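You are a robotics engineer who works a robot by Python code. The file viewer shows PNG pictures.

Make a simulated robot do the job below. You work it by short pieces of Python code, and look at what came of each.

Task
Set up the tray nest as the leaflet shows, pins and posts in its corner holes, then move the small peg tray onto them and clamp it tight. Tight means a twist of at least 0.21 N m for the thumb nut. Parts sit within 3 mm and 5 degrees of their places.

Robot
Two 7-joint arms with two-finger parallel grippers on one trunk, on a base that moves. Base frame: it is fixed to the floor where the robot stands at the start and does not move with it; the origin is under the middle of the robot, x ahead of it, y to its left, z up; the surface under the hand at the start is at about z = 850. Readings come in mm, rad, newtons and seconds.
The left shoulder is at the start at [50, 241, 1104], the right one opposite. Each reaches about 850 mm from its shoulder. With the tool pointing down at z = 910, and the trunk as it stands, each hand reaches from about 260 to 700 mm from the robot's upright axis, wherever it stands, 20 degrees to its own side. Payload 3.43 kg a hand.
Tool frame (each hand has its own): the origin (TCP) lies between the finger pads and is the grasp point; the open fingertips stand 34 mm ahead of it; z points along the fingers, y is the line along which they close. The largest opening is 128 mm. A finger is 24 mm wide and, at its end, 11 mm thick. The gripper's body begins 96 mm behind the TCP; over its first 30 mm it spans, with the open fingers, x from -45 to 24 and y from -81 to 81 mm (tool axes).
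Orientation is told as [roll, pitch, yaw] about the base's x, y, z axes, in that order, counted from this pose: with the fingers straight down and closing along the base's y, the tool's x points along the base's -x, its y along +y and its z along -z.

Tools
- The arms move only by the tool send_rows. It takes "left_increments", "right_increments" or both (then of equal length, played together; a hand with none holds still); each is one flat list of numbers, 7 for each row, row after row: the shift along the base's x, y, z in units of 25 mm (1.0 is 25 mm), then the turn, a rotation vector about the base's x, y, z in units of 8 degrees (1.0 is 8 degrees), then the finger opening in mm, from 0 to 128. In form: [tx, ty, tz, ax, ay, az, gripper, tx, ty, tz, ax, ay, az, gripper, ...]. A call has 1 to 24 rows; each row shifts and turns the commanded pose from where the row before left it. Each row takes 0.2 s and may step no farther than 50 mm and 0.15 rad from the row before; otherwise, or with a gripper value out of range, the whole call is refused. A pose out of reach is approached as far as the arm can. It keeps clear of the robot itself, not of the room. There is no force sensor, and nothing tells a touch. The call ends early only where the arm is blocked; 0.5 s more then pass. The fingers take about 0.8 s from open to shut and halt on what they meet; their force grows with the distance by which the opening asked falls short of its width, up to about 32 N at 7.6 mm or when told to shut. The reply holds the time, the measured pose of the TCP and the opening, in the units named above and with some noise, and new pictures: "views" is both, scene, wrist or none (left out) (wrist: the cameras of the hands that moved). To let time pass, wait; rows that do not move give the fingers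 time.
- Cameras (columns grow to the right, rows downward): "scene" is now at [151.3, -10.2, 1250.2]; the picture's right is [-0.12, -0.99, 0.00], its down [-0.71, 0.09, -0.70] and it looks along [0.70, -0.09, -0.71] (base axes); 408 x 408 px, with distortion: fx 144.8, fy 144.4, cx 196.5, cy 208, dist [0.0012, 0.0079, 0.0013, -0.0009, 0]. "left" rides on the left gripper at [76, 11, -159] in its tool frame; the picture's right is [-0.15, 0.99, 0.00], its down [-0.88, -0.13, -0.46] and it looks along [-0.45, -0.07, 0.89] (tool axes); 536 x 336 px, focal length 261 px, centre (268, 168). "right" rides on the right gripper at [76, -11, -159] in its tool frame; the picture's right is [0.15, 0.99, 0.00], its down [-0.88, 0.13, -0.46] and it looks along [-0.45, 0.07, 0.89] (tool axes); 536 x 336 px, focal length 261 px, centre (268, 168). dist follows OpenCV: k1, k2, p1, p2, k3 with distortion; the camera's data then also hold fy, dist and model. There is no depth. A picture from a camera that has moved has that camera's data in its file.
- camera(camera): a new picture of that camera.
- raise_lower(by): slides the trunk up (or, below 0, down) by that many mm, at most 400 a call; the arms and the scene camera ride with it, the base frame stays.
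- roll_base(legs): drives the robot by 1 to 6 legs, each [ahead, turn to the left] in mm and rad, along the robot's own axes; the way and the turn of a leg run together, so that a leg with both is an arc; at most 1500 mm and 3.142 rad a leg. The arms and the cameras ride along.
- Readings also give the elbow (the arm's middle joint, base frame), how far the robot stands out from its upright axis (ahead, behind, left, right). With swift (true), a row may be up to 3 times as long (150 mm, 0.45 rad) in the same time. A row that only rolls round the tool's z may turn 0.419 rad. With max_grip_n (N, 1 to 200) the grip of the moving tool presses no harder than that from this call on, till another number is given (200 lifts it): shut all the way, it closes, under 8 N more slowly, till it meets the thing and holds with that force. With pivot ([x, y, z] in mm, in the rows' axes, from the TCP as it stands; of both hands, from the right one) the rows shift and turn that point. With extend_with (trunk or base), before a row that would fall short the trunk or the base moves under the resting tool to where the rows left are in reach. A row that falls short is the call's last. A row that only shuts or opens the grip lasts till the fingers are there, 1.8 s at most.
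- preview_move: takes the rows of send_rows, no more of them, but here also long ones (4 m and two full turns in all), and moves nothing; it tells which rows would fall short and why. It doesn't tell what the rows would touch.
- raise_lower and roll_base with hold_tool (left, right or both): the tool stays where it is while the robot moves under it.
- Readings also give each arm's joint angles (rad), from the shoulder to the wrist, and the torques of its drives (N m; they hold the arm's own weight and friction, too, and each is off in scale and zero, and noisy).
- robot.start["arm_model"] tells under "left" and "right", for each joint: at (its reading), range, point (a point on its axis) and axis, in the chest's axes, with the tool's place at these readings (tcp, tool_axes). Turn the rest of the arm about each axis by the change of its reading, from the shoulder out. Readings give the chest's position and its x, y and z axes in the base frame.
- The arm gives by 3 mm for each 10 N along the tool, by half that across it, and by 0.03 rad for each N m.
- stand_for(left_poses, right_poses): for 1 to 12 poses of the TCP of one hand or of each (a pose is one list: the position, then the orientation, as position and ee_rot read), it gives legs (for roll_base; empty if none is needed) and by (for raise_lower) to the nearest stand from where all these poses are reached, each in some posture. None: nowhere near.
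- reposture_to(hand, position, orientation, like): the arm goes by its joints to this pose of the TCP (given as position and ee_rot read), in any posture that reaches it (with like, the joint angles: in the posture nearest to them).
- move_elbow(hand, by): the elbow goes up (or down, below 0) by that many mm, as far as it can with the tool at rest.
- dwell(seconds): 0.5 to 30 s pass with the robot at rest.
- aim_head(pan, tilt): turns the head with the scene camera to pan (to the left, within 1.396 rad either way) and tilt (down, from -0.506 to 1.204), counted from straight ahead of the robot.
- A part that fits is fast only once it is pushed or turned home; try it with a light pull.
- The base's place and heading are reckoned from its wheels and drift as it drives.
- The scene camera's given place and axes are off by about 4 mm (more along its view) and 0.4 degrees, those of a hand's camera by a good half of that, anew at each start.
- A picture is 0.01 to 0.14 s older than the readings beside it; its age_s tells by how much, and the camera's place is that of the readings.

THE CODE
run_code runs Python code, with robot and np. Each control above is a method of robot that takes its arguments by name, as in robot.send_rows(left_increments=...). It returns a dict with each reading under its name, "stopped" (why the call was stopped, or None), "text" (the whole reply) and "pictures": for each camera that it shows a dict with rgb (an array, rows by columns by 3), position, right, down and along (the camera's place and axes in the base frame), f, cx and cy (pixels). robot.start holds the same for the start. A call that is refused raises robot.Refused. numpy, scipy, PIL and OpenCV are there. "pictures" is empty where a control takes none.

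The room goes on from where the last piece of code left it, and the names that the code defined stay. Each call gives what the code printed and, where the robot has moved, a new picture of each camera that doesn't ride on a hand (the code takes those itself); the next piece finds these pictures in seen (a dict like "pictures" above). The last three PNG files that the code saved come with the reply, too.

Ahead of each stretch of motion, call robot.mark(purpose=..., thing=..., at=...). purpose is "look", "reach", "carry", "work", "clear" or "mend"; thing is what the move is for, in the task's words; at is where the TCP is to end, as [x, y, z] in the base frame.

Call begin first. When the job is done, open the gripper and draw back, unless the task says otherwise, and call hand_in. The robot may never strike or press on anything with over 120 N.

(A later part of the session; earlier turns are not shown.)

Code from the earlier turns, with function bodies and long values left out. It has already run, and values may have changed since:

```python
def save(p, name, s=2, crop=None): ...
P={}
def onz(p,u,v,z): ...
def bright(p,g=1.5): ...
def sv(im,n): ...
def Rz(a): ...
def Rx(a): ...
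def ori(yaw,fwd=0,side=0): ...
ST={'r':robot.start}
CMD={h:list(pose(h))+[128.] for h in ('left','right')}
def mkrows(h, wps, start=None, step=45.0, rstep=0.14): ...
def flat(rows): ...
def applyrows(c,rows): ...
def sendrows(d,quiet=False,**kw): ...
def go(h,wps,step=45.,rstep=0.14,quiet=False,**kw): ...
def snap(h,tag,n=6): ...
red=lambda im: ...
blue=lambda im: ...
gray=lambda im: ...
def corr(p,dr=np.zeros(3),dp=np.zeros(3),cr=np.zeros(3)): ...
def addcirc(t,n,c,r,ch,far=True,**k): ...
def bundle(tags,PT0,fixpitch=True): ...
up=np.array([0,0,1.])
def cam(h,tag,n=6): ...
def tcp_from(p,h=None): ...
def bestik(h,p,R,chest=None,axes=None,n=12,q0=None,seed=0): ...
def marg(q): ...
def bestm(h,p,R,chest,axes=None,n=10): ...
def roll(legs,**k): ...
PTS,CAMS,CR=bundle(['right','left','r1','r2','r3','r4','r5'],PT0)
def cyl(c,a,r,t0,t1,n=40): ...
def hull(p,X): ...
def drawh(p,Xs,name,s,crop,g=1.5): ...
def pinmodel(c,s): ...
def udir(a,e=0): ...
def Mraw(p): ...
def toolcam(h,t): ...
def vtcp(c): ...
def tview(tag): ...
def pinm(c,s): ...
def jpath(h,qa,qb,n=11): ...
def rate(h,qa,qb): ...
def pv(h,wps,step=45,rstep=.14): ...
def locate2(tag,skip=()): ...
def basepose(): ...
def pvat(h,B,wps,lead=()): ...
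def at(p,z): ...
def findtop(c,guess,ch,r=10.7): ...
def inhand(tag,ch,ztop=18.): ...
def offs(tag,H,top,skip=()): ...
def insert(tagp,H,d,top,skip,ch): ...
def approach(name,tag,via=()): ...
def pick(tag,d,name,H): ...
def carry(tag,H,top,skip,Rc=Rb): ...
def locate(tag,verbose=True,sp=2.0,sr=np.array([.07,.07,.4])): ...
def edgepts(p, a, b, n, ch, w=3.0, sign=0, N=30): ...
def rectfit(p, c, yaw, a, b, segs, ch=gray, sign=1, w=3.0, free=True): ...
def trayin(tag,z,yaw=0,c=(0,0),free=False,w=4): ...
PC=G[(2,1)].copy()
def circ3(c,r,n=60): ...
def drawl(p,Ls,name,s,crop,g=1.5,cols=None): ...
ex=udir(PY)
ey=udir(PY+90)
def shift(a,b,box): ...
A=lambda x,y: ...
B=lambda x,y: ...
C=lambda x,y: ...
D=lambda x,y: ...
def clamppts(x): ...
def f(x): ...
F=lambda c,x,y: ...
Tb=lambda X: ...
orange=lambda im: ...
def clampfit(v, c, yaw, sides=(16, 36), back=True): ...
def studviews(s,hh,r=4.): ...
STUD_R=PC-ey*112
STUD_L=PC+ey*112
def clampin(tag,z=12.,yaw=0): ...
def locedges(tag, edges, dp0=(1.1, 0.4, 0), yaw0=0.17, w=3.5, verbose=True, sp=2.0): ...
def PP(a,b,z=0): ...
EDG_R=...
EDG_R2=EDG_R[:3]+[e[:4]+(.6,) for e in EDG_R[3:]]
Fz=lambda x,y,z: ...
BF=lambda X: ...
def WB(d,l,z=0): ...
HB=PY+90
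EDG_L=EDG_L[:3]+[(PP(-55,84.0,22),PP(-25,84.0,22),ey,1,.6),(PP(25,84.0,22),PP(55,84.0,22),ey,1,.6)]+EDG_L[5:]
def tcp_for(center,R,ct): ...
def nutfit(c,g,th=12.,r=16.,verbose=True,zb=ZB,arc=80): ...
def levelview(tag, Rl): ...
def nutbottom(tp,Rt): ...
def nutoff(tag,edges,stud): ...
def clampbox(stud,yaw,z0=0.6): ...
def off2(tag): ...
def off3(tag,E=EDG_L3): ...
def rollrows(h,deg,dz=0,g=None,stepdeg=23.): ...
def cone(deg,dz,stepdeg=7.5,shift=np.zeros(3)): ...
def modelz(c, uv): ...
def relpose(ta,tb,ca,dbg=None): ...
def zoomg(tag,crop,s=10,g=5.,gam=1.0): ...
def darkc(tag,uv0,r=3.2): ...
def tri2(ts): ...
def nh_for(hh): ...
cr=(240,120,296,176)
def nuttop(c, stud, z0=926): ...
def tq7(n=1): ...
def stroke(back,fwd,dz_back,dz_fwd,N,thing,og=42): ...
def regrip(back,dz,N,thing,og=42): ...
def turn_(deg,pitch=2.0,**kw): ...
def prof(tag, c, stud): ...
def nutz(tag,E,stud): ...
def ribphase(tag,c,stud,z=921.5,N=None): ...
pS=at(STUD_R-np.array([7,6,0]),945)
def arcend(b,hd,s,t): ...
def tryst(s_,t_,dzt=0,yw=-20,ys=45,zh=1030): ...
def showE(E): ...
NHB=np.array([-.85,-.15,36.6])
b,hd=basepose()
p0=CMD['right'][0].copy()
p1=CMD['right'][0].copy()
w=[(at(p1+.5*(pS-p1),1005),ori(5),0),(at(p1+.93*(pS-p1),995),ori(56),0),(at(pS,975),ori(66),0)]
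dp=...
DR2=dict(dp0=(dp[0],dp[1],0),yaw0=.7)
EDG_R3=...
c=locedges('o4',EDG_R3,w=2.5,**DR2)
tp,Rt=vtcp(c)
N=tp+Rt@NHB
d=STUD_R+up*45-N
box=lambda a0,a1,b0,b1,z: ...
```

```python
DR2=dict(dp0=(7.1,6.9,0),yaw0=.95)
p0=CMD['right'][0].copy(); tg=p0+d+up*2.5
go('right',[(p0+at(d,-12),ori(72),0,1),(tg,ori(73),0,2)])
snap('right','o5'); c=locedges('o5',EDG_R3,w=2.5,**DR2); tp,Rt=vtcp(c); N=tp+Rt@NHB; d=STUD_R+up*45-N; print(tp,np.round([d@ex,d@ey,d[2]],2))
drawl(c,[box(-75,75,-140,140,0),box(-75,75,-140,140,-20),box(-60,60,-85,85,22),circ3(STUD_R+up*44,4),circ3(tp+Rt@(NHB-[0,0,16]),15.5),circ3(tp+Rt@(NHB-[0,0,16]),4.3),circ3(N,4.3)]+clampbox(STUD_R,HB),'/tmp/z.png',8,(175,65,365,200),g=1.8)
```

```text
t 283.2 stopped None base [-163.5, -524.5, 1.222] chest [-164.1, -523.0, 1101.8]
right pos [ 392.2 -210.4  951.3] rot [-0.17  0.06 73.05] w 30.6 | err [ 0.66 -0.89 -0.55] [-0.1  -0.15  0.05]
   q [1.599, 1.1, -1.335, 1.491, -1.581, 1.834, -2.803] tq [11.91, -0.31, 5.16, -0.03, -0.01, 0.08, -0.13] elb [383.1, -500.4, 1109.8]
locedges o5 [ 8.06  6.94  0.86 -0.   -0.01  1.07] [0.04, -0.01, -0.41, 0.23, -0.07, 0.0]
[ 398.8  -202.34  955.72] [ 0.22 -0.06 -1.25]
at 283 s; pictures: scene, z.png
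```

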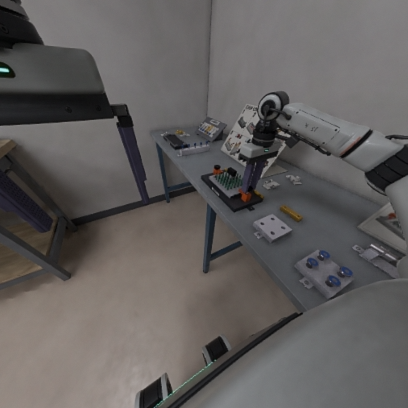

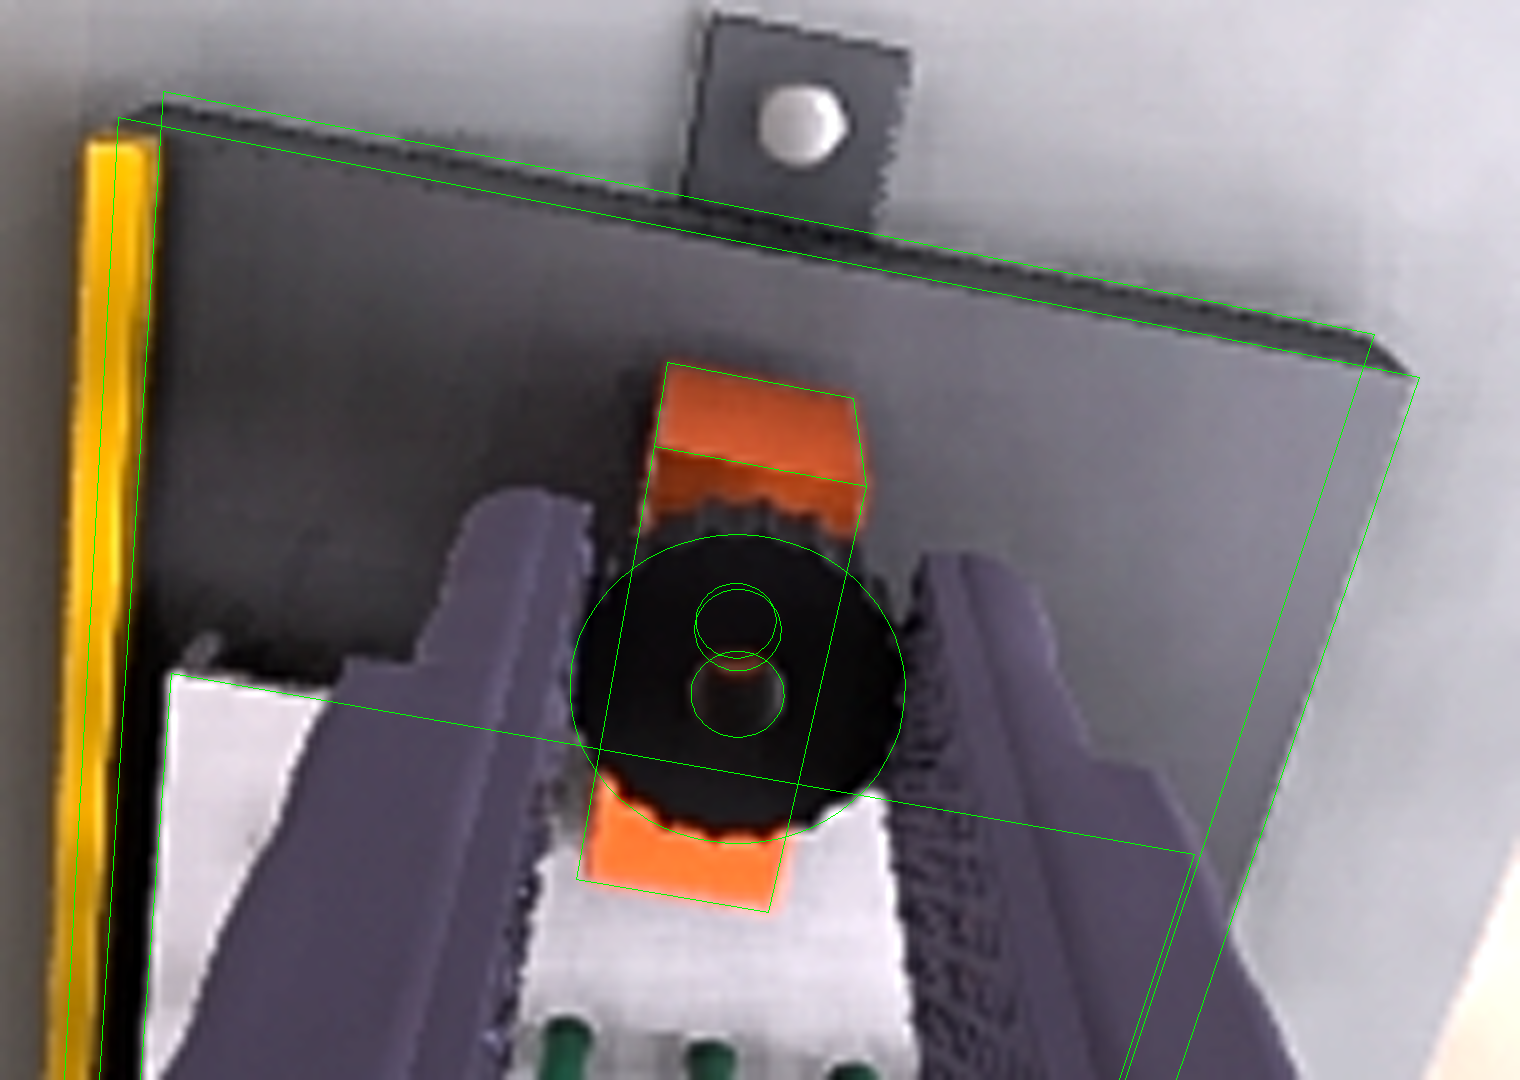

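```python
p0=CMD['right'][0].copy(); tg=p0+at(d,0)-up*8.0
go('right',[(tg,None,0,5)])
snap('right','o6'); c=locedges('o6',EDG_R3,w=2.5,**DR2); tp,Rt=vtcp(c); N=tp+Rt@NHB; d=STUD_R+up*45-N; print(tp,np.round([d@ex,d@ey,d[2]],2))
sv(np.hstack([zoomg(t,cr,s=9,g=3.5) for t in ('o5','o6')]),'/tmp/z.png')
```

```text
t 284.4 stopped None base [-163.5, -524.5, 1.222] chest [-164.0, -523.0, 1101.8]
right pos [ 392.5 -210.7  944.6] rot [-0.29  0.06 72.88] w 30.6 | err [ 0.78 -1.07  0.75] [-0.14 -0.26 -0.12]
   q [1.587, 1.105, -1.339, 1.497, -1.587, 1.819, -2.801] tq [11.08, -0.73, 4.9, 0.21, 0.37, 0.02, -0.1] elb [384.2, -502.6, 1109.6]
locedges o6 [ 7.05  7.39  0.85 -0.   -0.01  0.99] [0.08, 0.01, -0.47, 0.39, 0.5, 0.14]
[ 399.47 -202.68  948.86] [-0.63  0.    5.6 ]
at 284 s; pictures: scene, z.png
```

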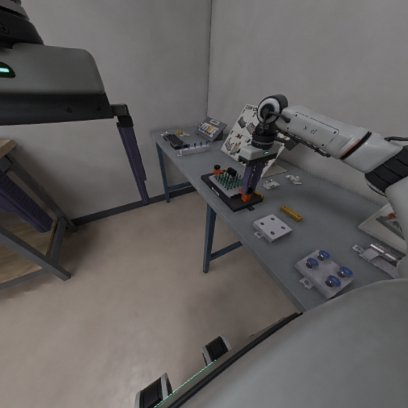

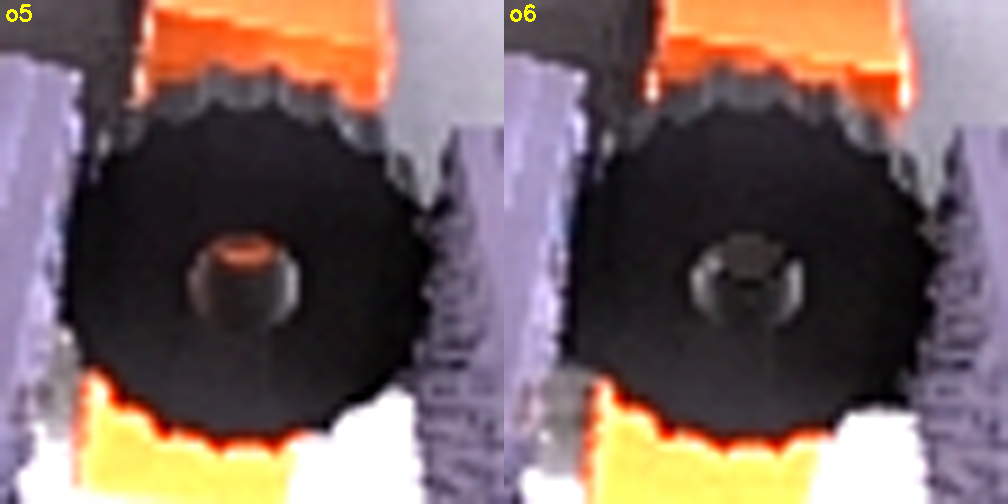

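```python
p0=CMD['right'][0].copy()
robot.mark(purpose='work',thing='screw the thumb nut down the right stud',at=list(map(float,p0-up*3.2)))
rows=[list((-.35*ex-up*2.1)/25)+[0,0,0,0]]+rollrows('right',328,-1.1,0,stepdeg=23.5)
sendrows({'right':rows})
EDG_R4=[(PP(-74.7,-70,0),PP(-74.7,-135,0),-ex,-1,.15)]
snap('right','o7'); save(bright(P['o7'],1.5),'/tmp/b.png',2)
sv(np.hstack([zoomg(t,cr,s=9,g=3.5) for t in ('o6','o7','n32')]),'/tmp/z.png')
```

```text
t 287.7 stopped None base [-163.5, -524.5, 1.222] chest [-166.3, -522.4, 1102.4]
right pos [ 392.8 -210.9  943.6] rot [ -0.46   0.11 105.37] w 30.5 | err [ 1.41 -1.38  2.95] [ 0.01 -0.47  0.37]
   q [1.553, 1.105, -1.3, 1.503, -1.606, 1.824, 2.916] tq [8.65, -0.42, 4.29, 0.55, 1.0, -0.26, -0.06] elb [384.1, -501.2, 1107.0]
at 288 s; pictures: scene, b.png, z.png
```

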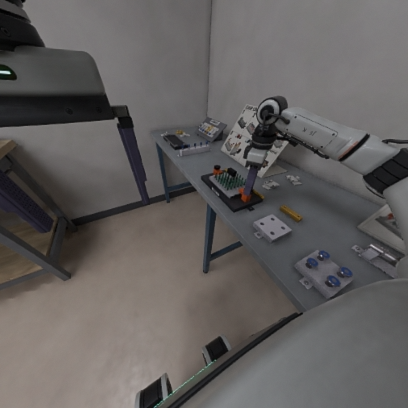

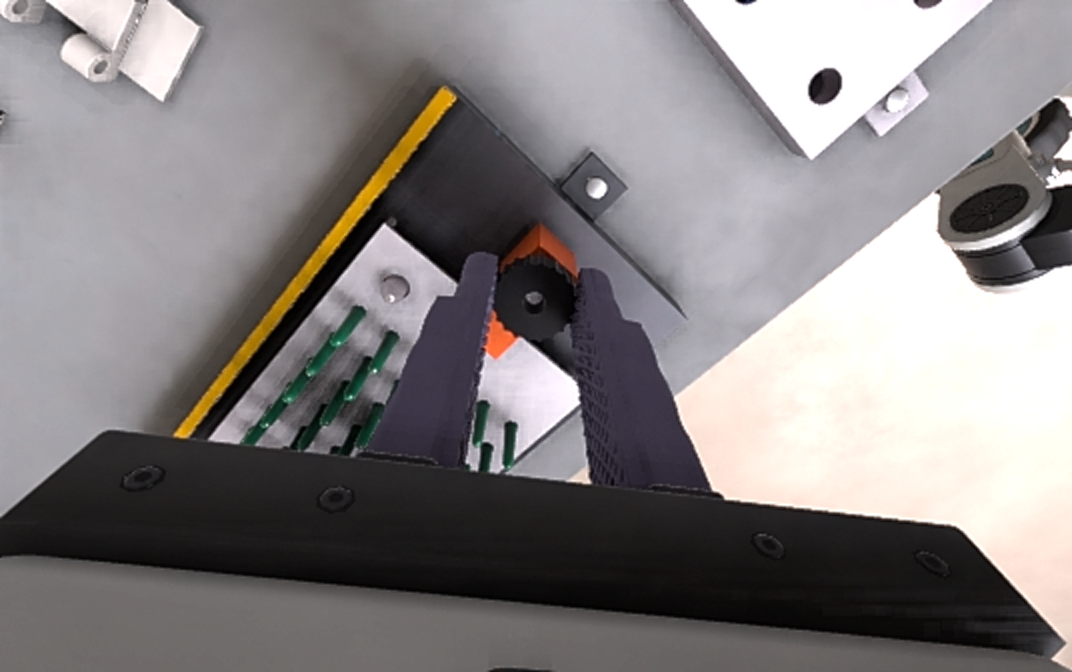

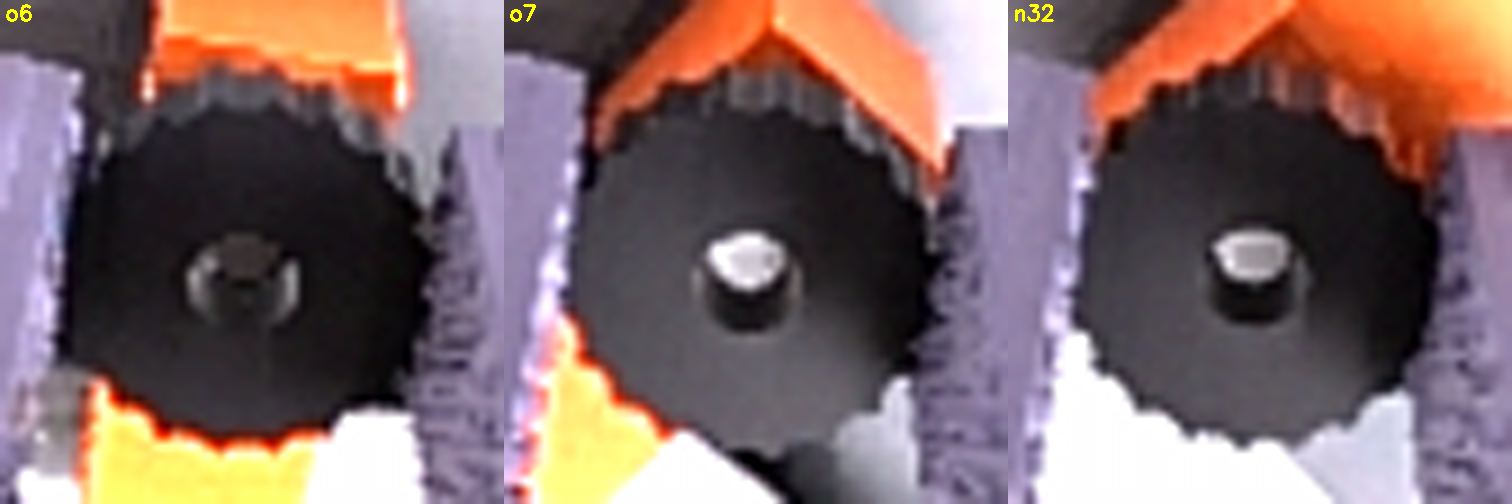

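```python
def stroke2(deg,shift=np.zeros(3),N=8,fwd=None):
    p0=CMD['right'][0].copy()
    robot.mark(purpose='work',thing='screw the thumb nut down the right stud',at=list(map(float,p0+shift)))
    back=rollrows('right',-deg,1.1,42,stepdeg=23.5)
    for w in back: w[0]+=shift[0]/25/len(back); w[1]+=shift[1]/25/len(back)
    r1=sendrows({'right':[[0,0,0,0,0,0,42]]+back+[[0,0,0,0,0,0,0]]},quiet=True,max_grip_n=N)
    f_=deg if fwd is None else fwd
    r2=sendrows({'right':rollrows('right',f_,-1.1*f_/deg,0,stepdeg=23.5)},quiet=True)
    print('grip w',r1['right_width'],r1['right_position'],r1['right_joint torques'][4:],'| end w',r2['right_width'],r2['right_position'],r2['right_joint torques'][4:],r2['right_joint angles'][6],r1['stopped'],r2['stopped'])
    return r2
for i in range(3):
    r=stroke2(328,shift=.6*ex if i==0 else np.zeros(3)); snap('right',f'o8{i}')
    if r['stopped']: break
print(CMD['right'][0])
save(bright(P[f'o8{i}'],1.5),'/tmp/b.png',2)
sv(np.vstack([np.hstack([zoomg(t,cr,s=7,g=2.5) for t in ts]) for ts in (('o7','o80','o81','o82'),('n32','n33','n34','n35'))]),'/tmp/z.png')
```

```text
grip w 29.1 [392.4, -210.7, 941.8] [0.7, -0.21, -0.11] | end w 29.1 [392.2, -211.8, 940.1] [1.02, 0.02, -0.06] 2.929 None None
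grip w 31.0 [393.0, -210.0, 942.1] [0.89, -0.04, -0.08] | end w 29.1 [393.4, -211.8, 941.2] [0.81, -0.42, -0.06] 2.927 None None
grip w 30.8 [392.1, -211.3, 941.8] [1.05, -0.02, -0.09] | end w 29.3 [392.2, -211.4, 942.0] [1.25, -0.47, -0.06] 2.929 None None
[ 391.96 -209.71  940.65]
at 313 s; pictures: scene, b.png, z.png
```

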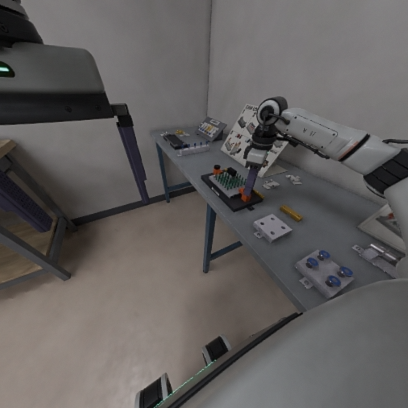

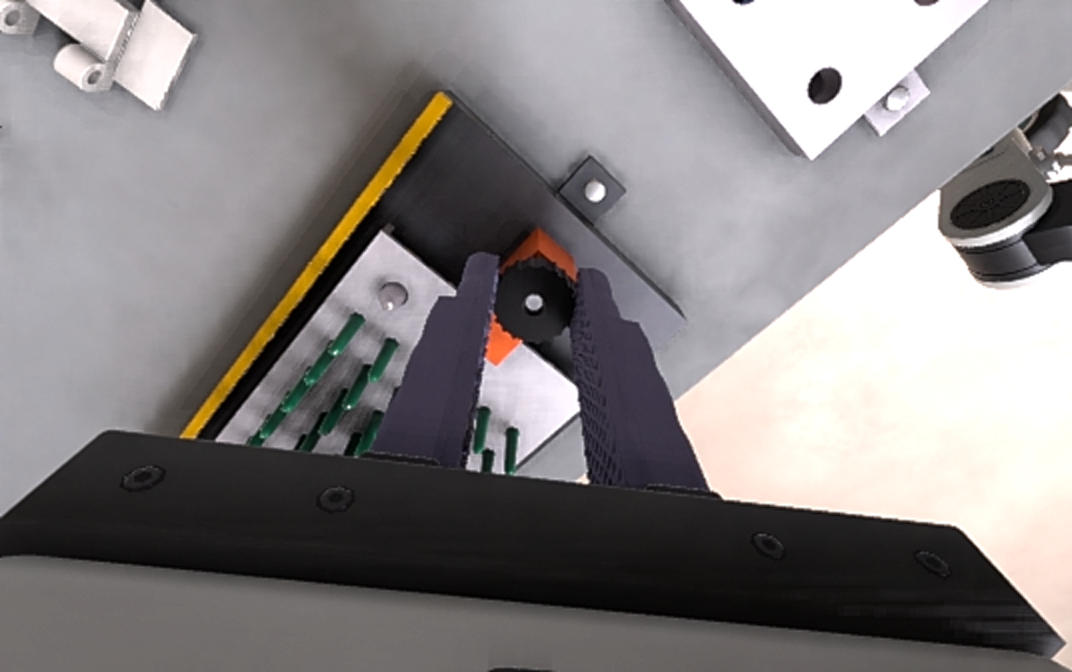

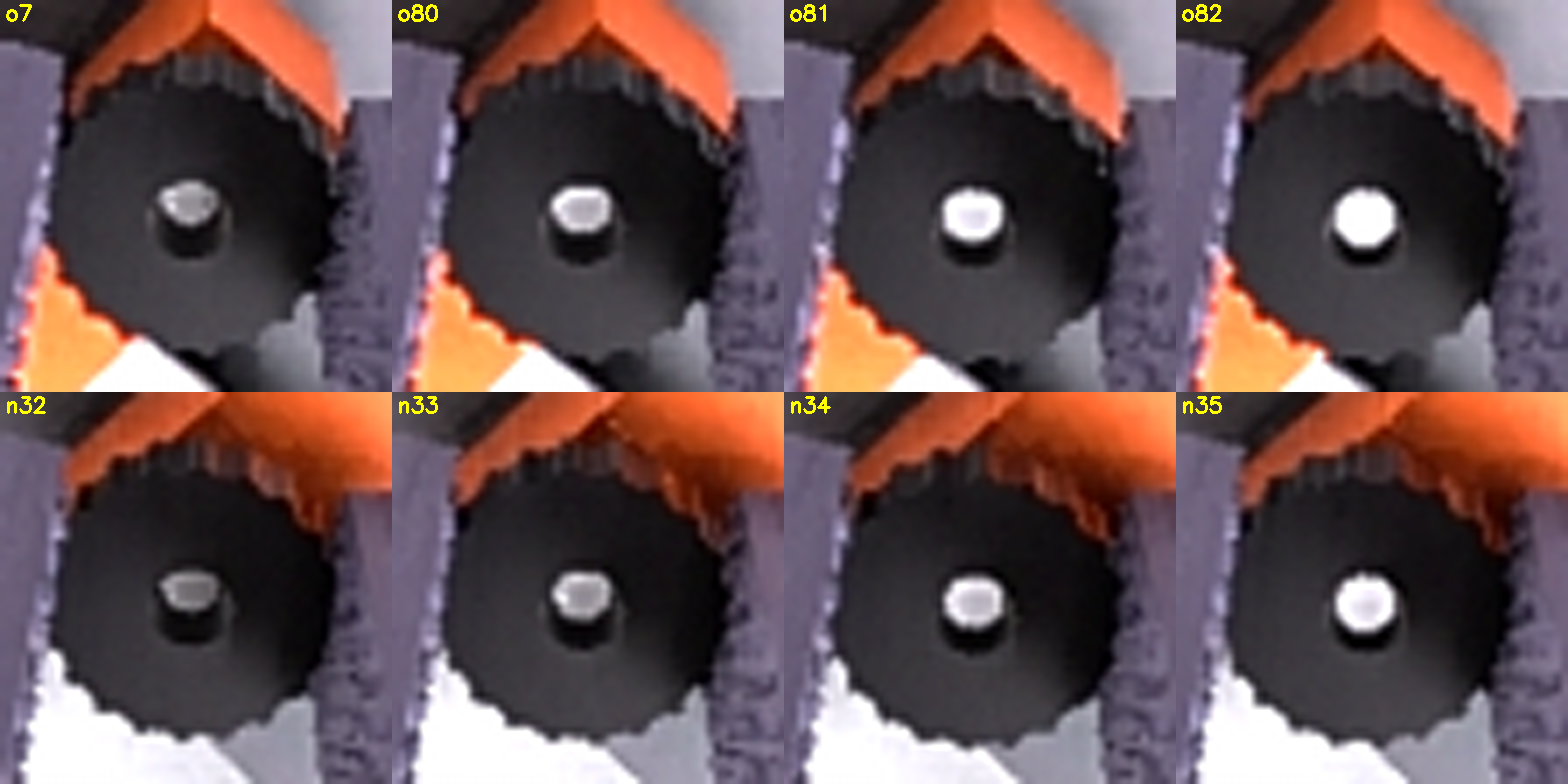

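```python
regrip(225,0.5,24,'tighten the right thumb nut')
tot=0
while tot<222:
    t=tq7()
    if t>0.27: break
    deg=16 if t<0.03 else (6 if t<0.18 else 4)
    deg=min(deg,225-tot)
    r=turn_(deg,1.25); tot+=deg
    if r['stopped']: break
print(tot)
snap('right','o9'); save(bright(P['o9'],1.5),'/tmp/b.png',2)
```

```text
grip 28.8 tq7 -0.06 q7 -1.004 None
turn 16 tq7 -0.05 w 28.8 q7 -0.731 lag 0.45 z 942.1 None
turn 16 tq7 -0.04 w 28.8 q7 -0.449 lag 0.12 z 941.2 None
turn 16 tq7 -0.08 w 28.8 q7 -0.171 lag 0.08 z 941.1 None
turn 16 tq7 -0.04 w 28.8 q7 0.113 lag -0.02 z 941.0 None
turn 16 tq7 -0.06 w 28.8 q7 0.389 lag 0.05 z 941.0 None
turn 16 tq7 -0.06 w 28.8 q7 0.668 lag -0.11 z 941.3 None
turn 16 tq7 -0.06 w 28.8 q7 0.948 lag 0.14 z 941.3 None
turn 16 tq7 -0.08 w 28.8 q7 1.227 lag 0.15 z 940.8 None
turn 16 tq7 -0.06 w 28.8 q7 1.508 lag 0.05 z 940.8 None
turn 16 tq7 0.03 w 28.8 q7 1.78 lag 0.4 z 941.9 None
turn 6 tq7 0.09 w 28.8 q7 1.888 lag 0.21 z 941.9 None
turn 6 tq7 0.16 w 28.8 q7 1.99 lag 0.37 z 941.9 None
turn 6 tq7 0.21 w 29.2 q7 2.086 lag 0.87 z 941.9 None
turn 4 tq7 0.15 w 29.1 q7 2.159 lag 0.8 z 940.8 None
turn 6 tq7 0.22 w 30.0 q7 2.269 lag 0.67 z 939.9 None
turn 4 tq7 0.2 w 30.3 q7 2.339 lag 0.83 z 941.8 None
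turn 4 tq7 0.2 w 30.8 q7 2.407 lag 0.93 z 941.3 None
turn 4 tq7 0.15 w 31.0 q7 2.477 lag 0.75 z 941.3 None
turn 6 tq7 0.11 w 31.0 q7 2.585 lag 0.33 z 941.1 None
turn 6 tq7 0.03 w 30.6 q7 2.69 lag 0.6 z 941.1 None
turn 6 tq7 -0.05 w 29.9 q7 2.796 lag 0.36 z 941.2 None
turn 7 tq7 0.12 w 28.6 q7 2.915 lag 0.37 z 941.1 None
225
at 330 s; pictures: scene, b.png
```

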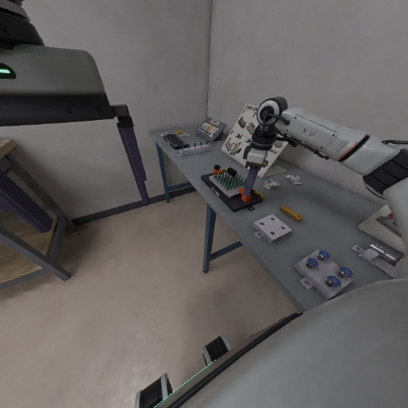

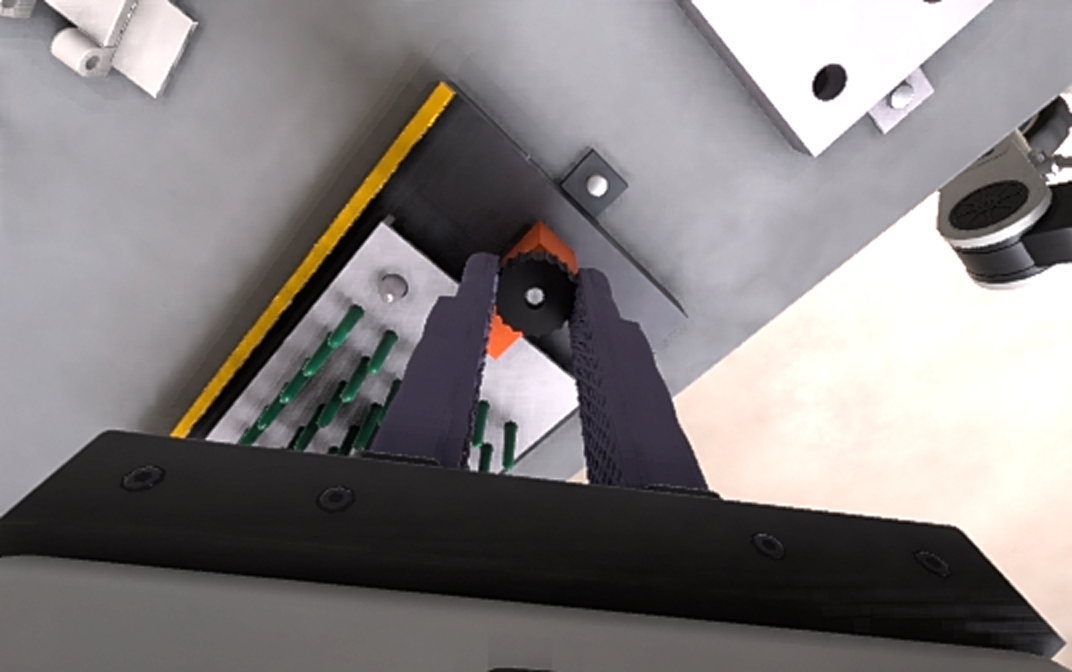

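```python
EDG_R5=[(PP(-70,-139.7,0),PP(-18,-139.7,0),-ey,1,.4),(PP(18,-139.7,0),PP(62,-139.7,0),-ey,1,.3),
        (PP(33,-85,22),PP(57,-85,22),-ey,1,.3),(PP(-50,-85,22),PP(-20,-85,22),-ey,1,.3),
        (PP(60.1,20,22),PP(60.1,-80,22),ex,1,.3),(PP(-60.1,-40,22),PP(-60.1,-72,22),-ex,1,.4)]
robot.mark(purpose='work',thing='tighten the right thumb nut',at=list(map(float,CMD['right'][0])))
r=sendrows({'right':[[0,0,0,0,0,0,0]]},quiet=True,max_grip_n=200); print(r['right_width'],tq7())
for i,deg in enumerate((4,3)):
    if tq7()>0.28: break
    turn_(deg,0); snap('right',f'o10{i}')
for t in ['o9']+[k for k in P if k.startswith('o10')]:
    c=locedges(t,EDG_R5,w=2.5,**DR2); print(t,ribphase(t,c,STUD_R,N=20))
drawl(c,[box(-75,75,-140,140,0),box(-60,60,-85,85,22)]+clampbox(STUD_R,HB),'/tmp/z.png',8,(175,65,365,200),g=1.6)
```

```text
28.5 0.08
turn 4 tq7 0.3 w 28.7 q7 2.971 lag 1.33 z 941.1 None
locedges o9 [ 4.17  8.55 -0.52  0.01  0.02  0.04] [0.25, 0.29, -0.91, 0.6, -0.14, -0.14]
o9 (np.float64(3.83), np.float64(0.042))
locedges o100 [7.3  9.62 0.76 0.01 0.   1.14] [-0.58, 0.24, -0.12, 0.37, -0.03, -0.06]
o100 (np.float64(7.82), np.float64(0.024))
at 331 s; pictures: scene, z.png
```

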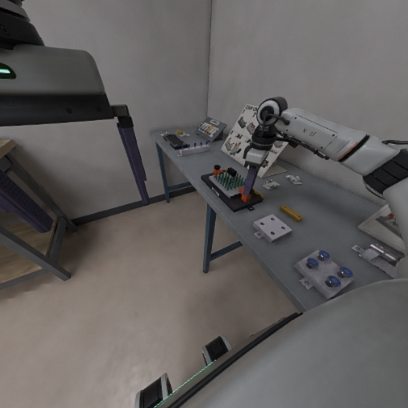

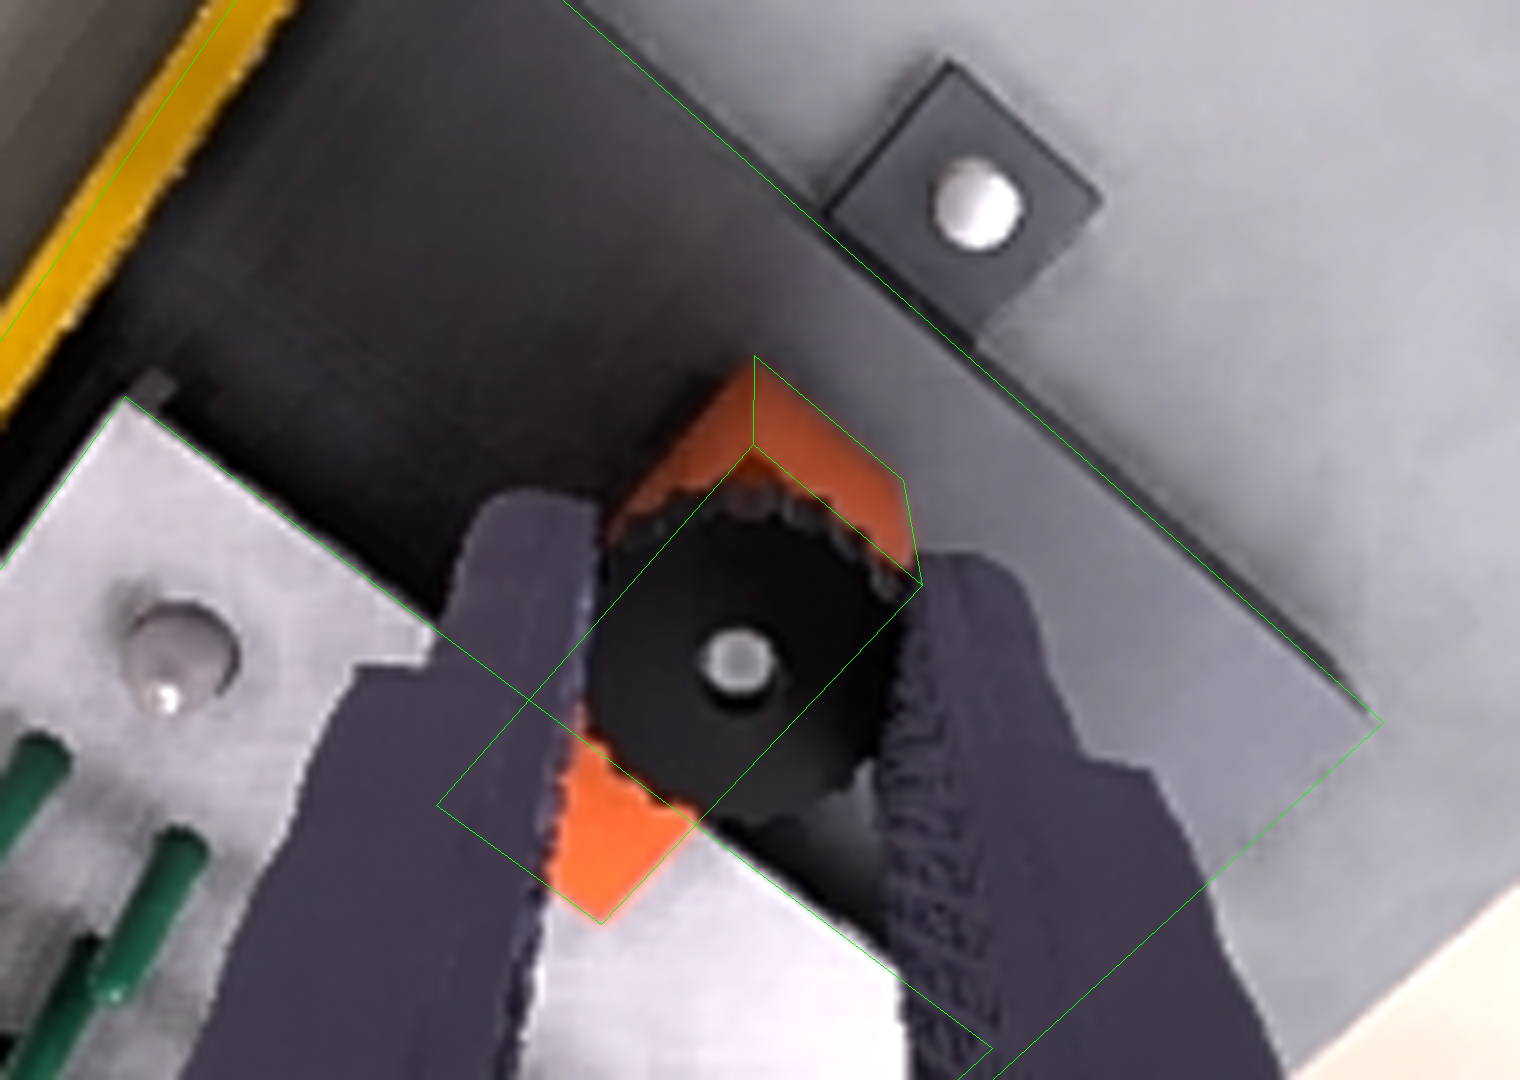

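```python
p0,R0_,g=CMD['right']; y0=np.degrees(np.arctan2(-R0_[1,0],-R0_[0,0])); end=at(p0-ex*45+ey*20,1090)
robot.mark(purpose='clear',thing='right thumb nut',at=list(map(float,end)))
rows=[[0,0,0,0,0,0,52]]; st=applyrows(CMD['right'],rows)
r2,e=mkrows('right',[(at(p0,972),ori(y0+5),52,2),(at(p0-ex*15+ey*7,1030),ori(y0+28),90,3),(end,ori(y0+56),128,4)],start=st)
print(robot.preview_move(right_increments=flat(rows+r2))['text'][:200])
sendrows({'right':rows+r2})
snap('right','f1',12); save(bright(P['f1'],1.4),'/tmp/b.png',2.6)
s=snap('scene','f2',12); save(bright(s,1.4),'/tmp/a.png',6,(150,110,330,250))
```

```text
every row is in reach
t 334.2 stopped None base [-163.5, -524.5, 1.222] chest [-164.8, -521.5, 1102.1]
right pos [ 355.1 -176.8 1090.6] rot [  0.06  -0.17 156.99] w 127.7 | err [-0.61 -0.42  0.6 ] [ 0.01  0.18 -0.01]
   q [2.084, 0.855, -1.662, 1.232, -1.344, 1.962, 2.03] tq [11.98, -2.28, 4.73, -1.34, -0.02, -0.06, -0.07] elb [350.5, -453.9, 1208.3]
at 334 s; pictures: scene, b.png, a.png
```

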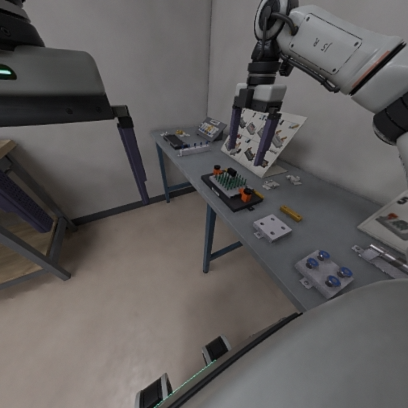

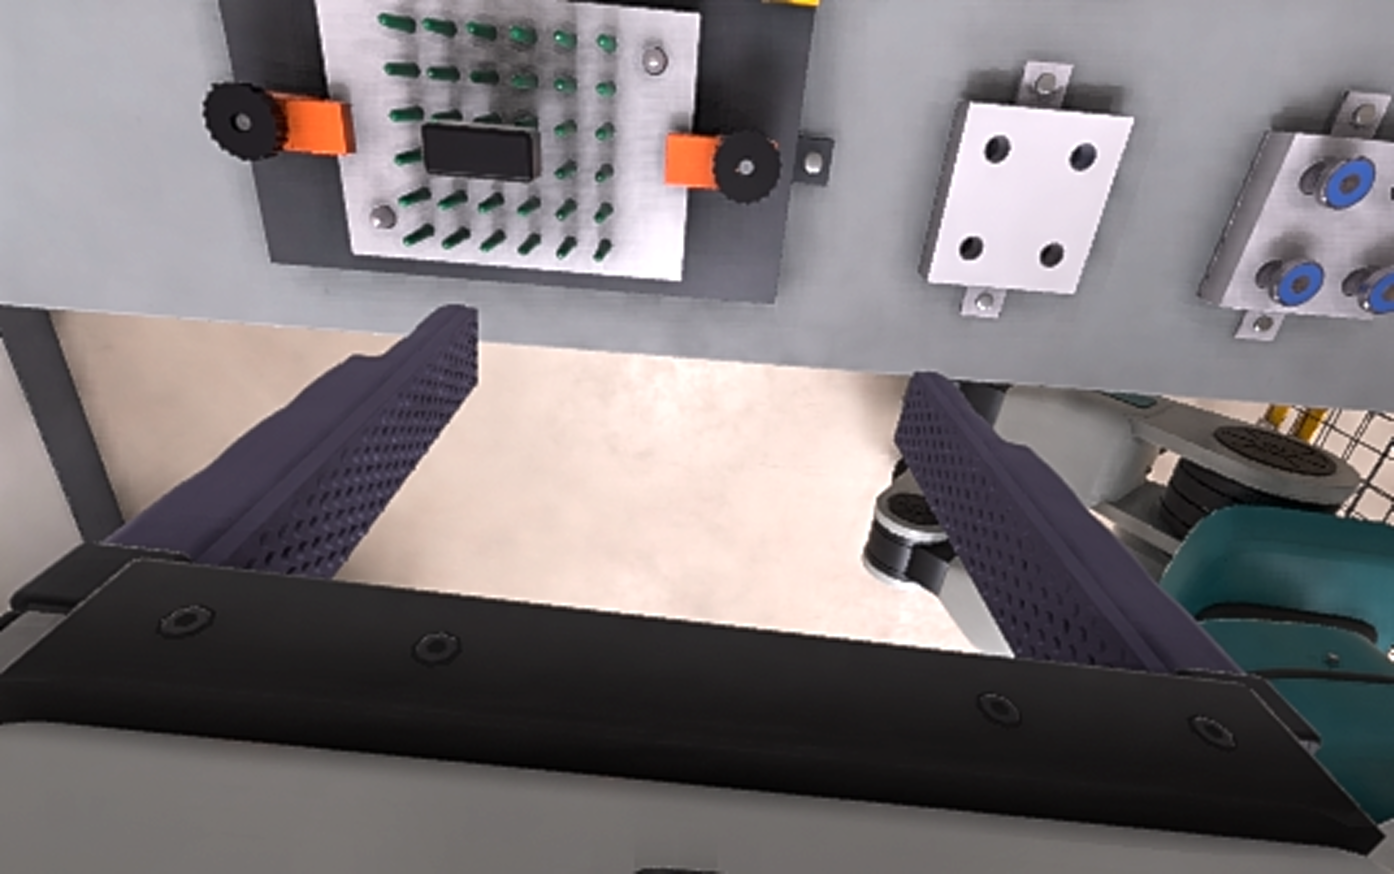

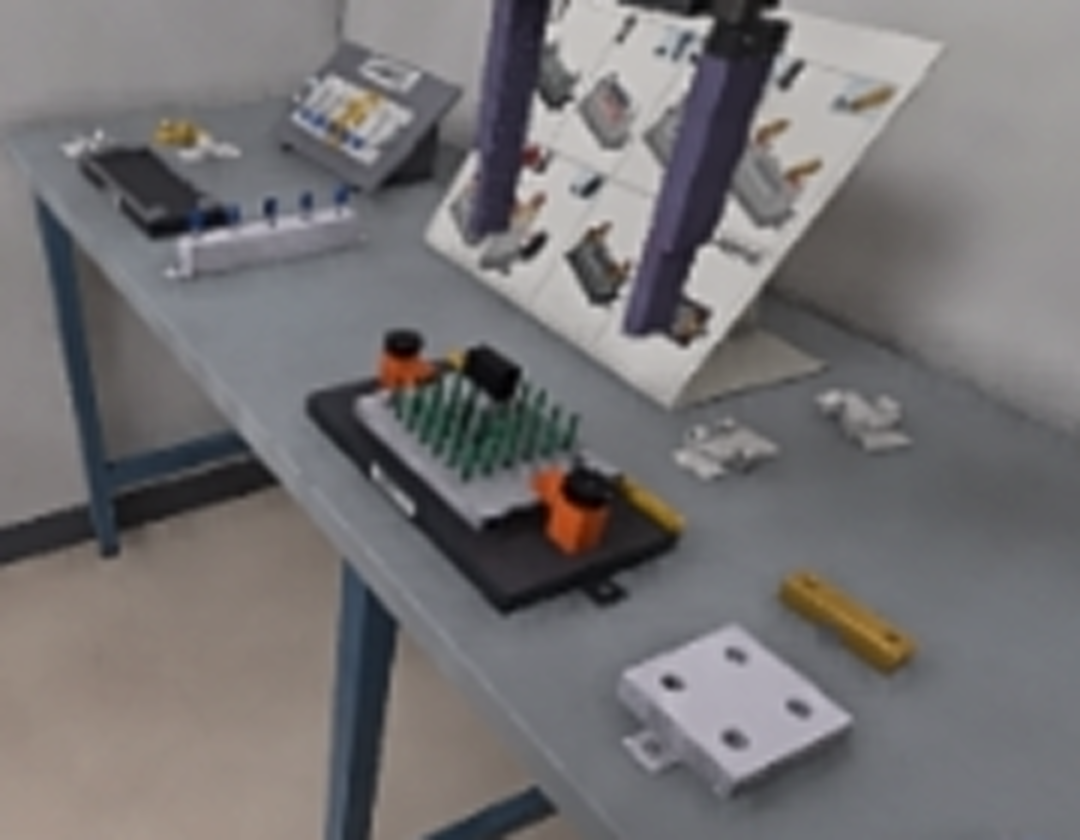

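```python
EF=[(PP(-74.7,-130,0),PP(-74.7,130,0),-ex,-1,.15),(PP(-70,139.7,0),PP(-30,139.7,0),ey,-1,.15),(PP(-70,-139.7,0),PP(-18,-139.7,0),-ey,-1,.2),(PP(18,-139.7,0),PP(60,-139.7,0),-ey,-1,.2)]
c=locedges('f1',EF,w=3.5,**DR2)
rf=[]
for a_,b_,n_ in ((PP(-60,-75,22),PP(-60,75,22),-ex),(PP(-55,-85,22),PP(-18,-85,22),-ey),(PP(18,-85,22),PP(55,-85,22),-ey),(PP(-55,85,22),PP(-20,85,22),ey),(PP(20,85,22),PP(50,85,22),ey)):
    Q=edgepts(c,a_,b_,n_,gray,3,1,N=20); o=(Q-a_)@n_; rf.append((round(float(np.median(o[:10])),2),round(float(np.median(o[10:])),2)))
print('tray edge offsets',rf)
drawl(c,[box(-75,75,-140,140,0),box(-60,60,-85,85,22),clampbox(STUD_R,HB)[0],clampbox(STUD_L,HB+180)[0],circ3(at(STUD_R,922.3),15.5),circ3(at(STUD_L,922.3),15.5)],'/tmp/z.png',6,(70,0,330,125),g=1.4)
```

```text
locedges f1 [ 6.99  7.34 -0.87 -0.01 -0.    0.77] [0.0, 0.01, 0.04, -0.05]
tray edge offsets [(0.1, 0.13), (0.75, 0.8), (1.0, 0.95), (-1.28, -1.25), (-1.28, -1.3)]
at 334 s; pictures: z.png
```

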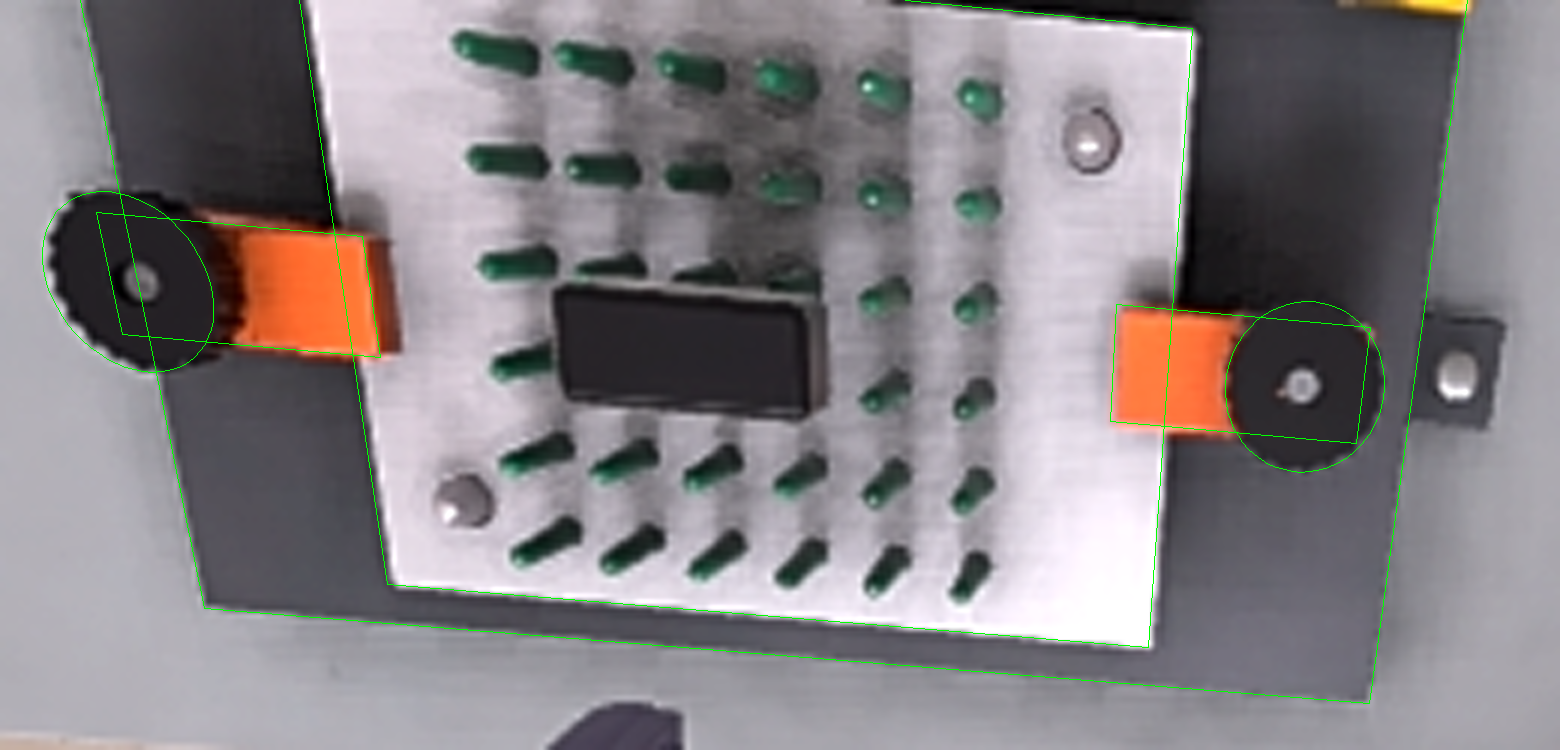

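Request:
hand_in()

```text
Handed in.
```

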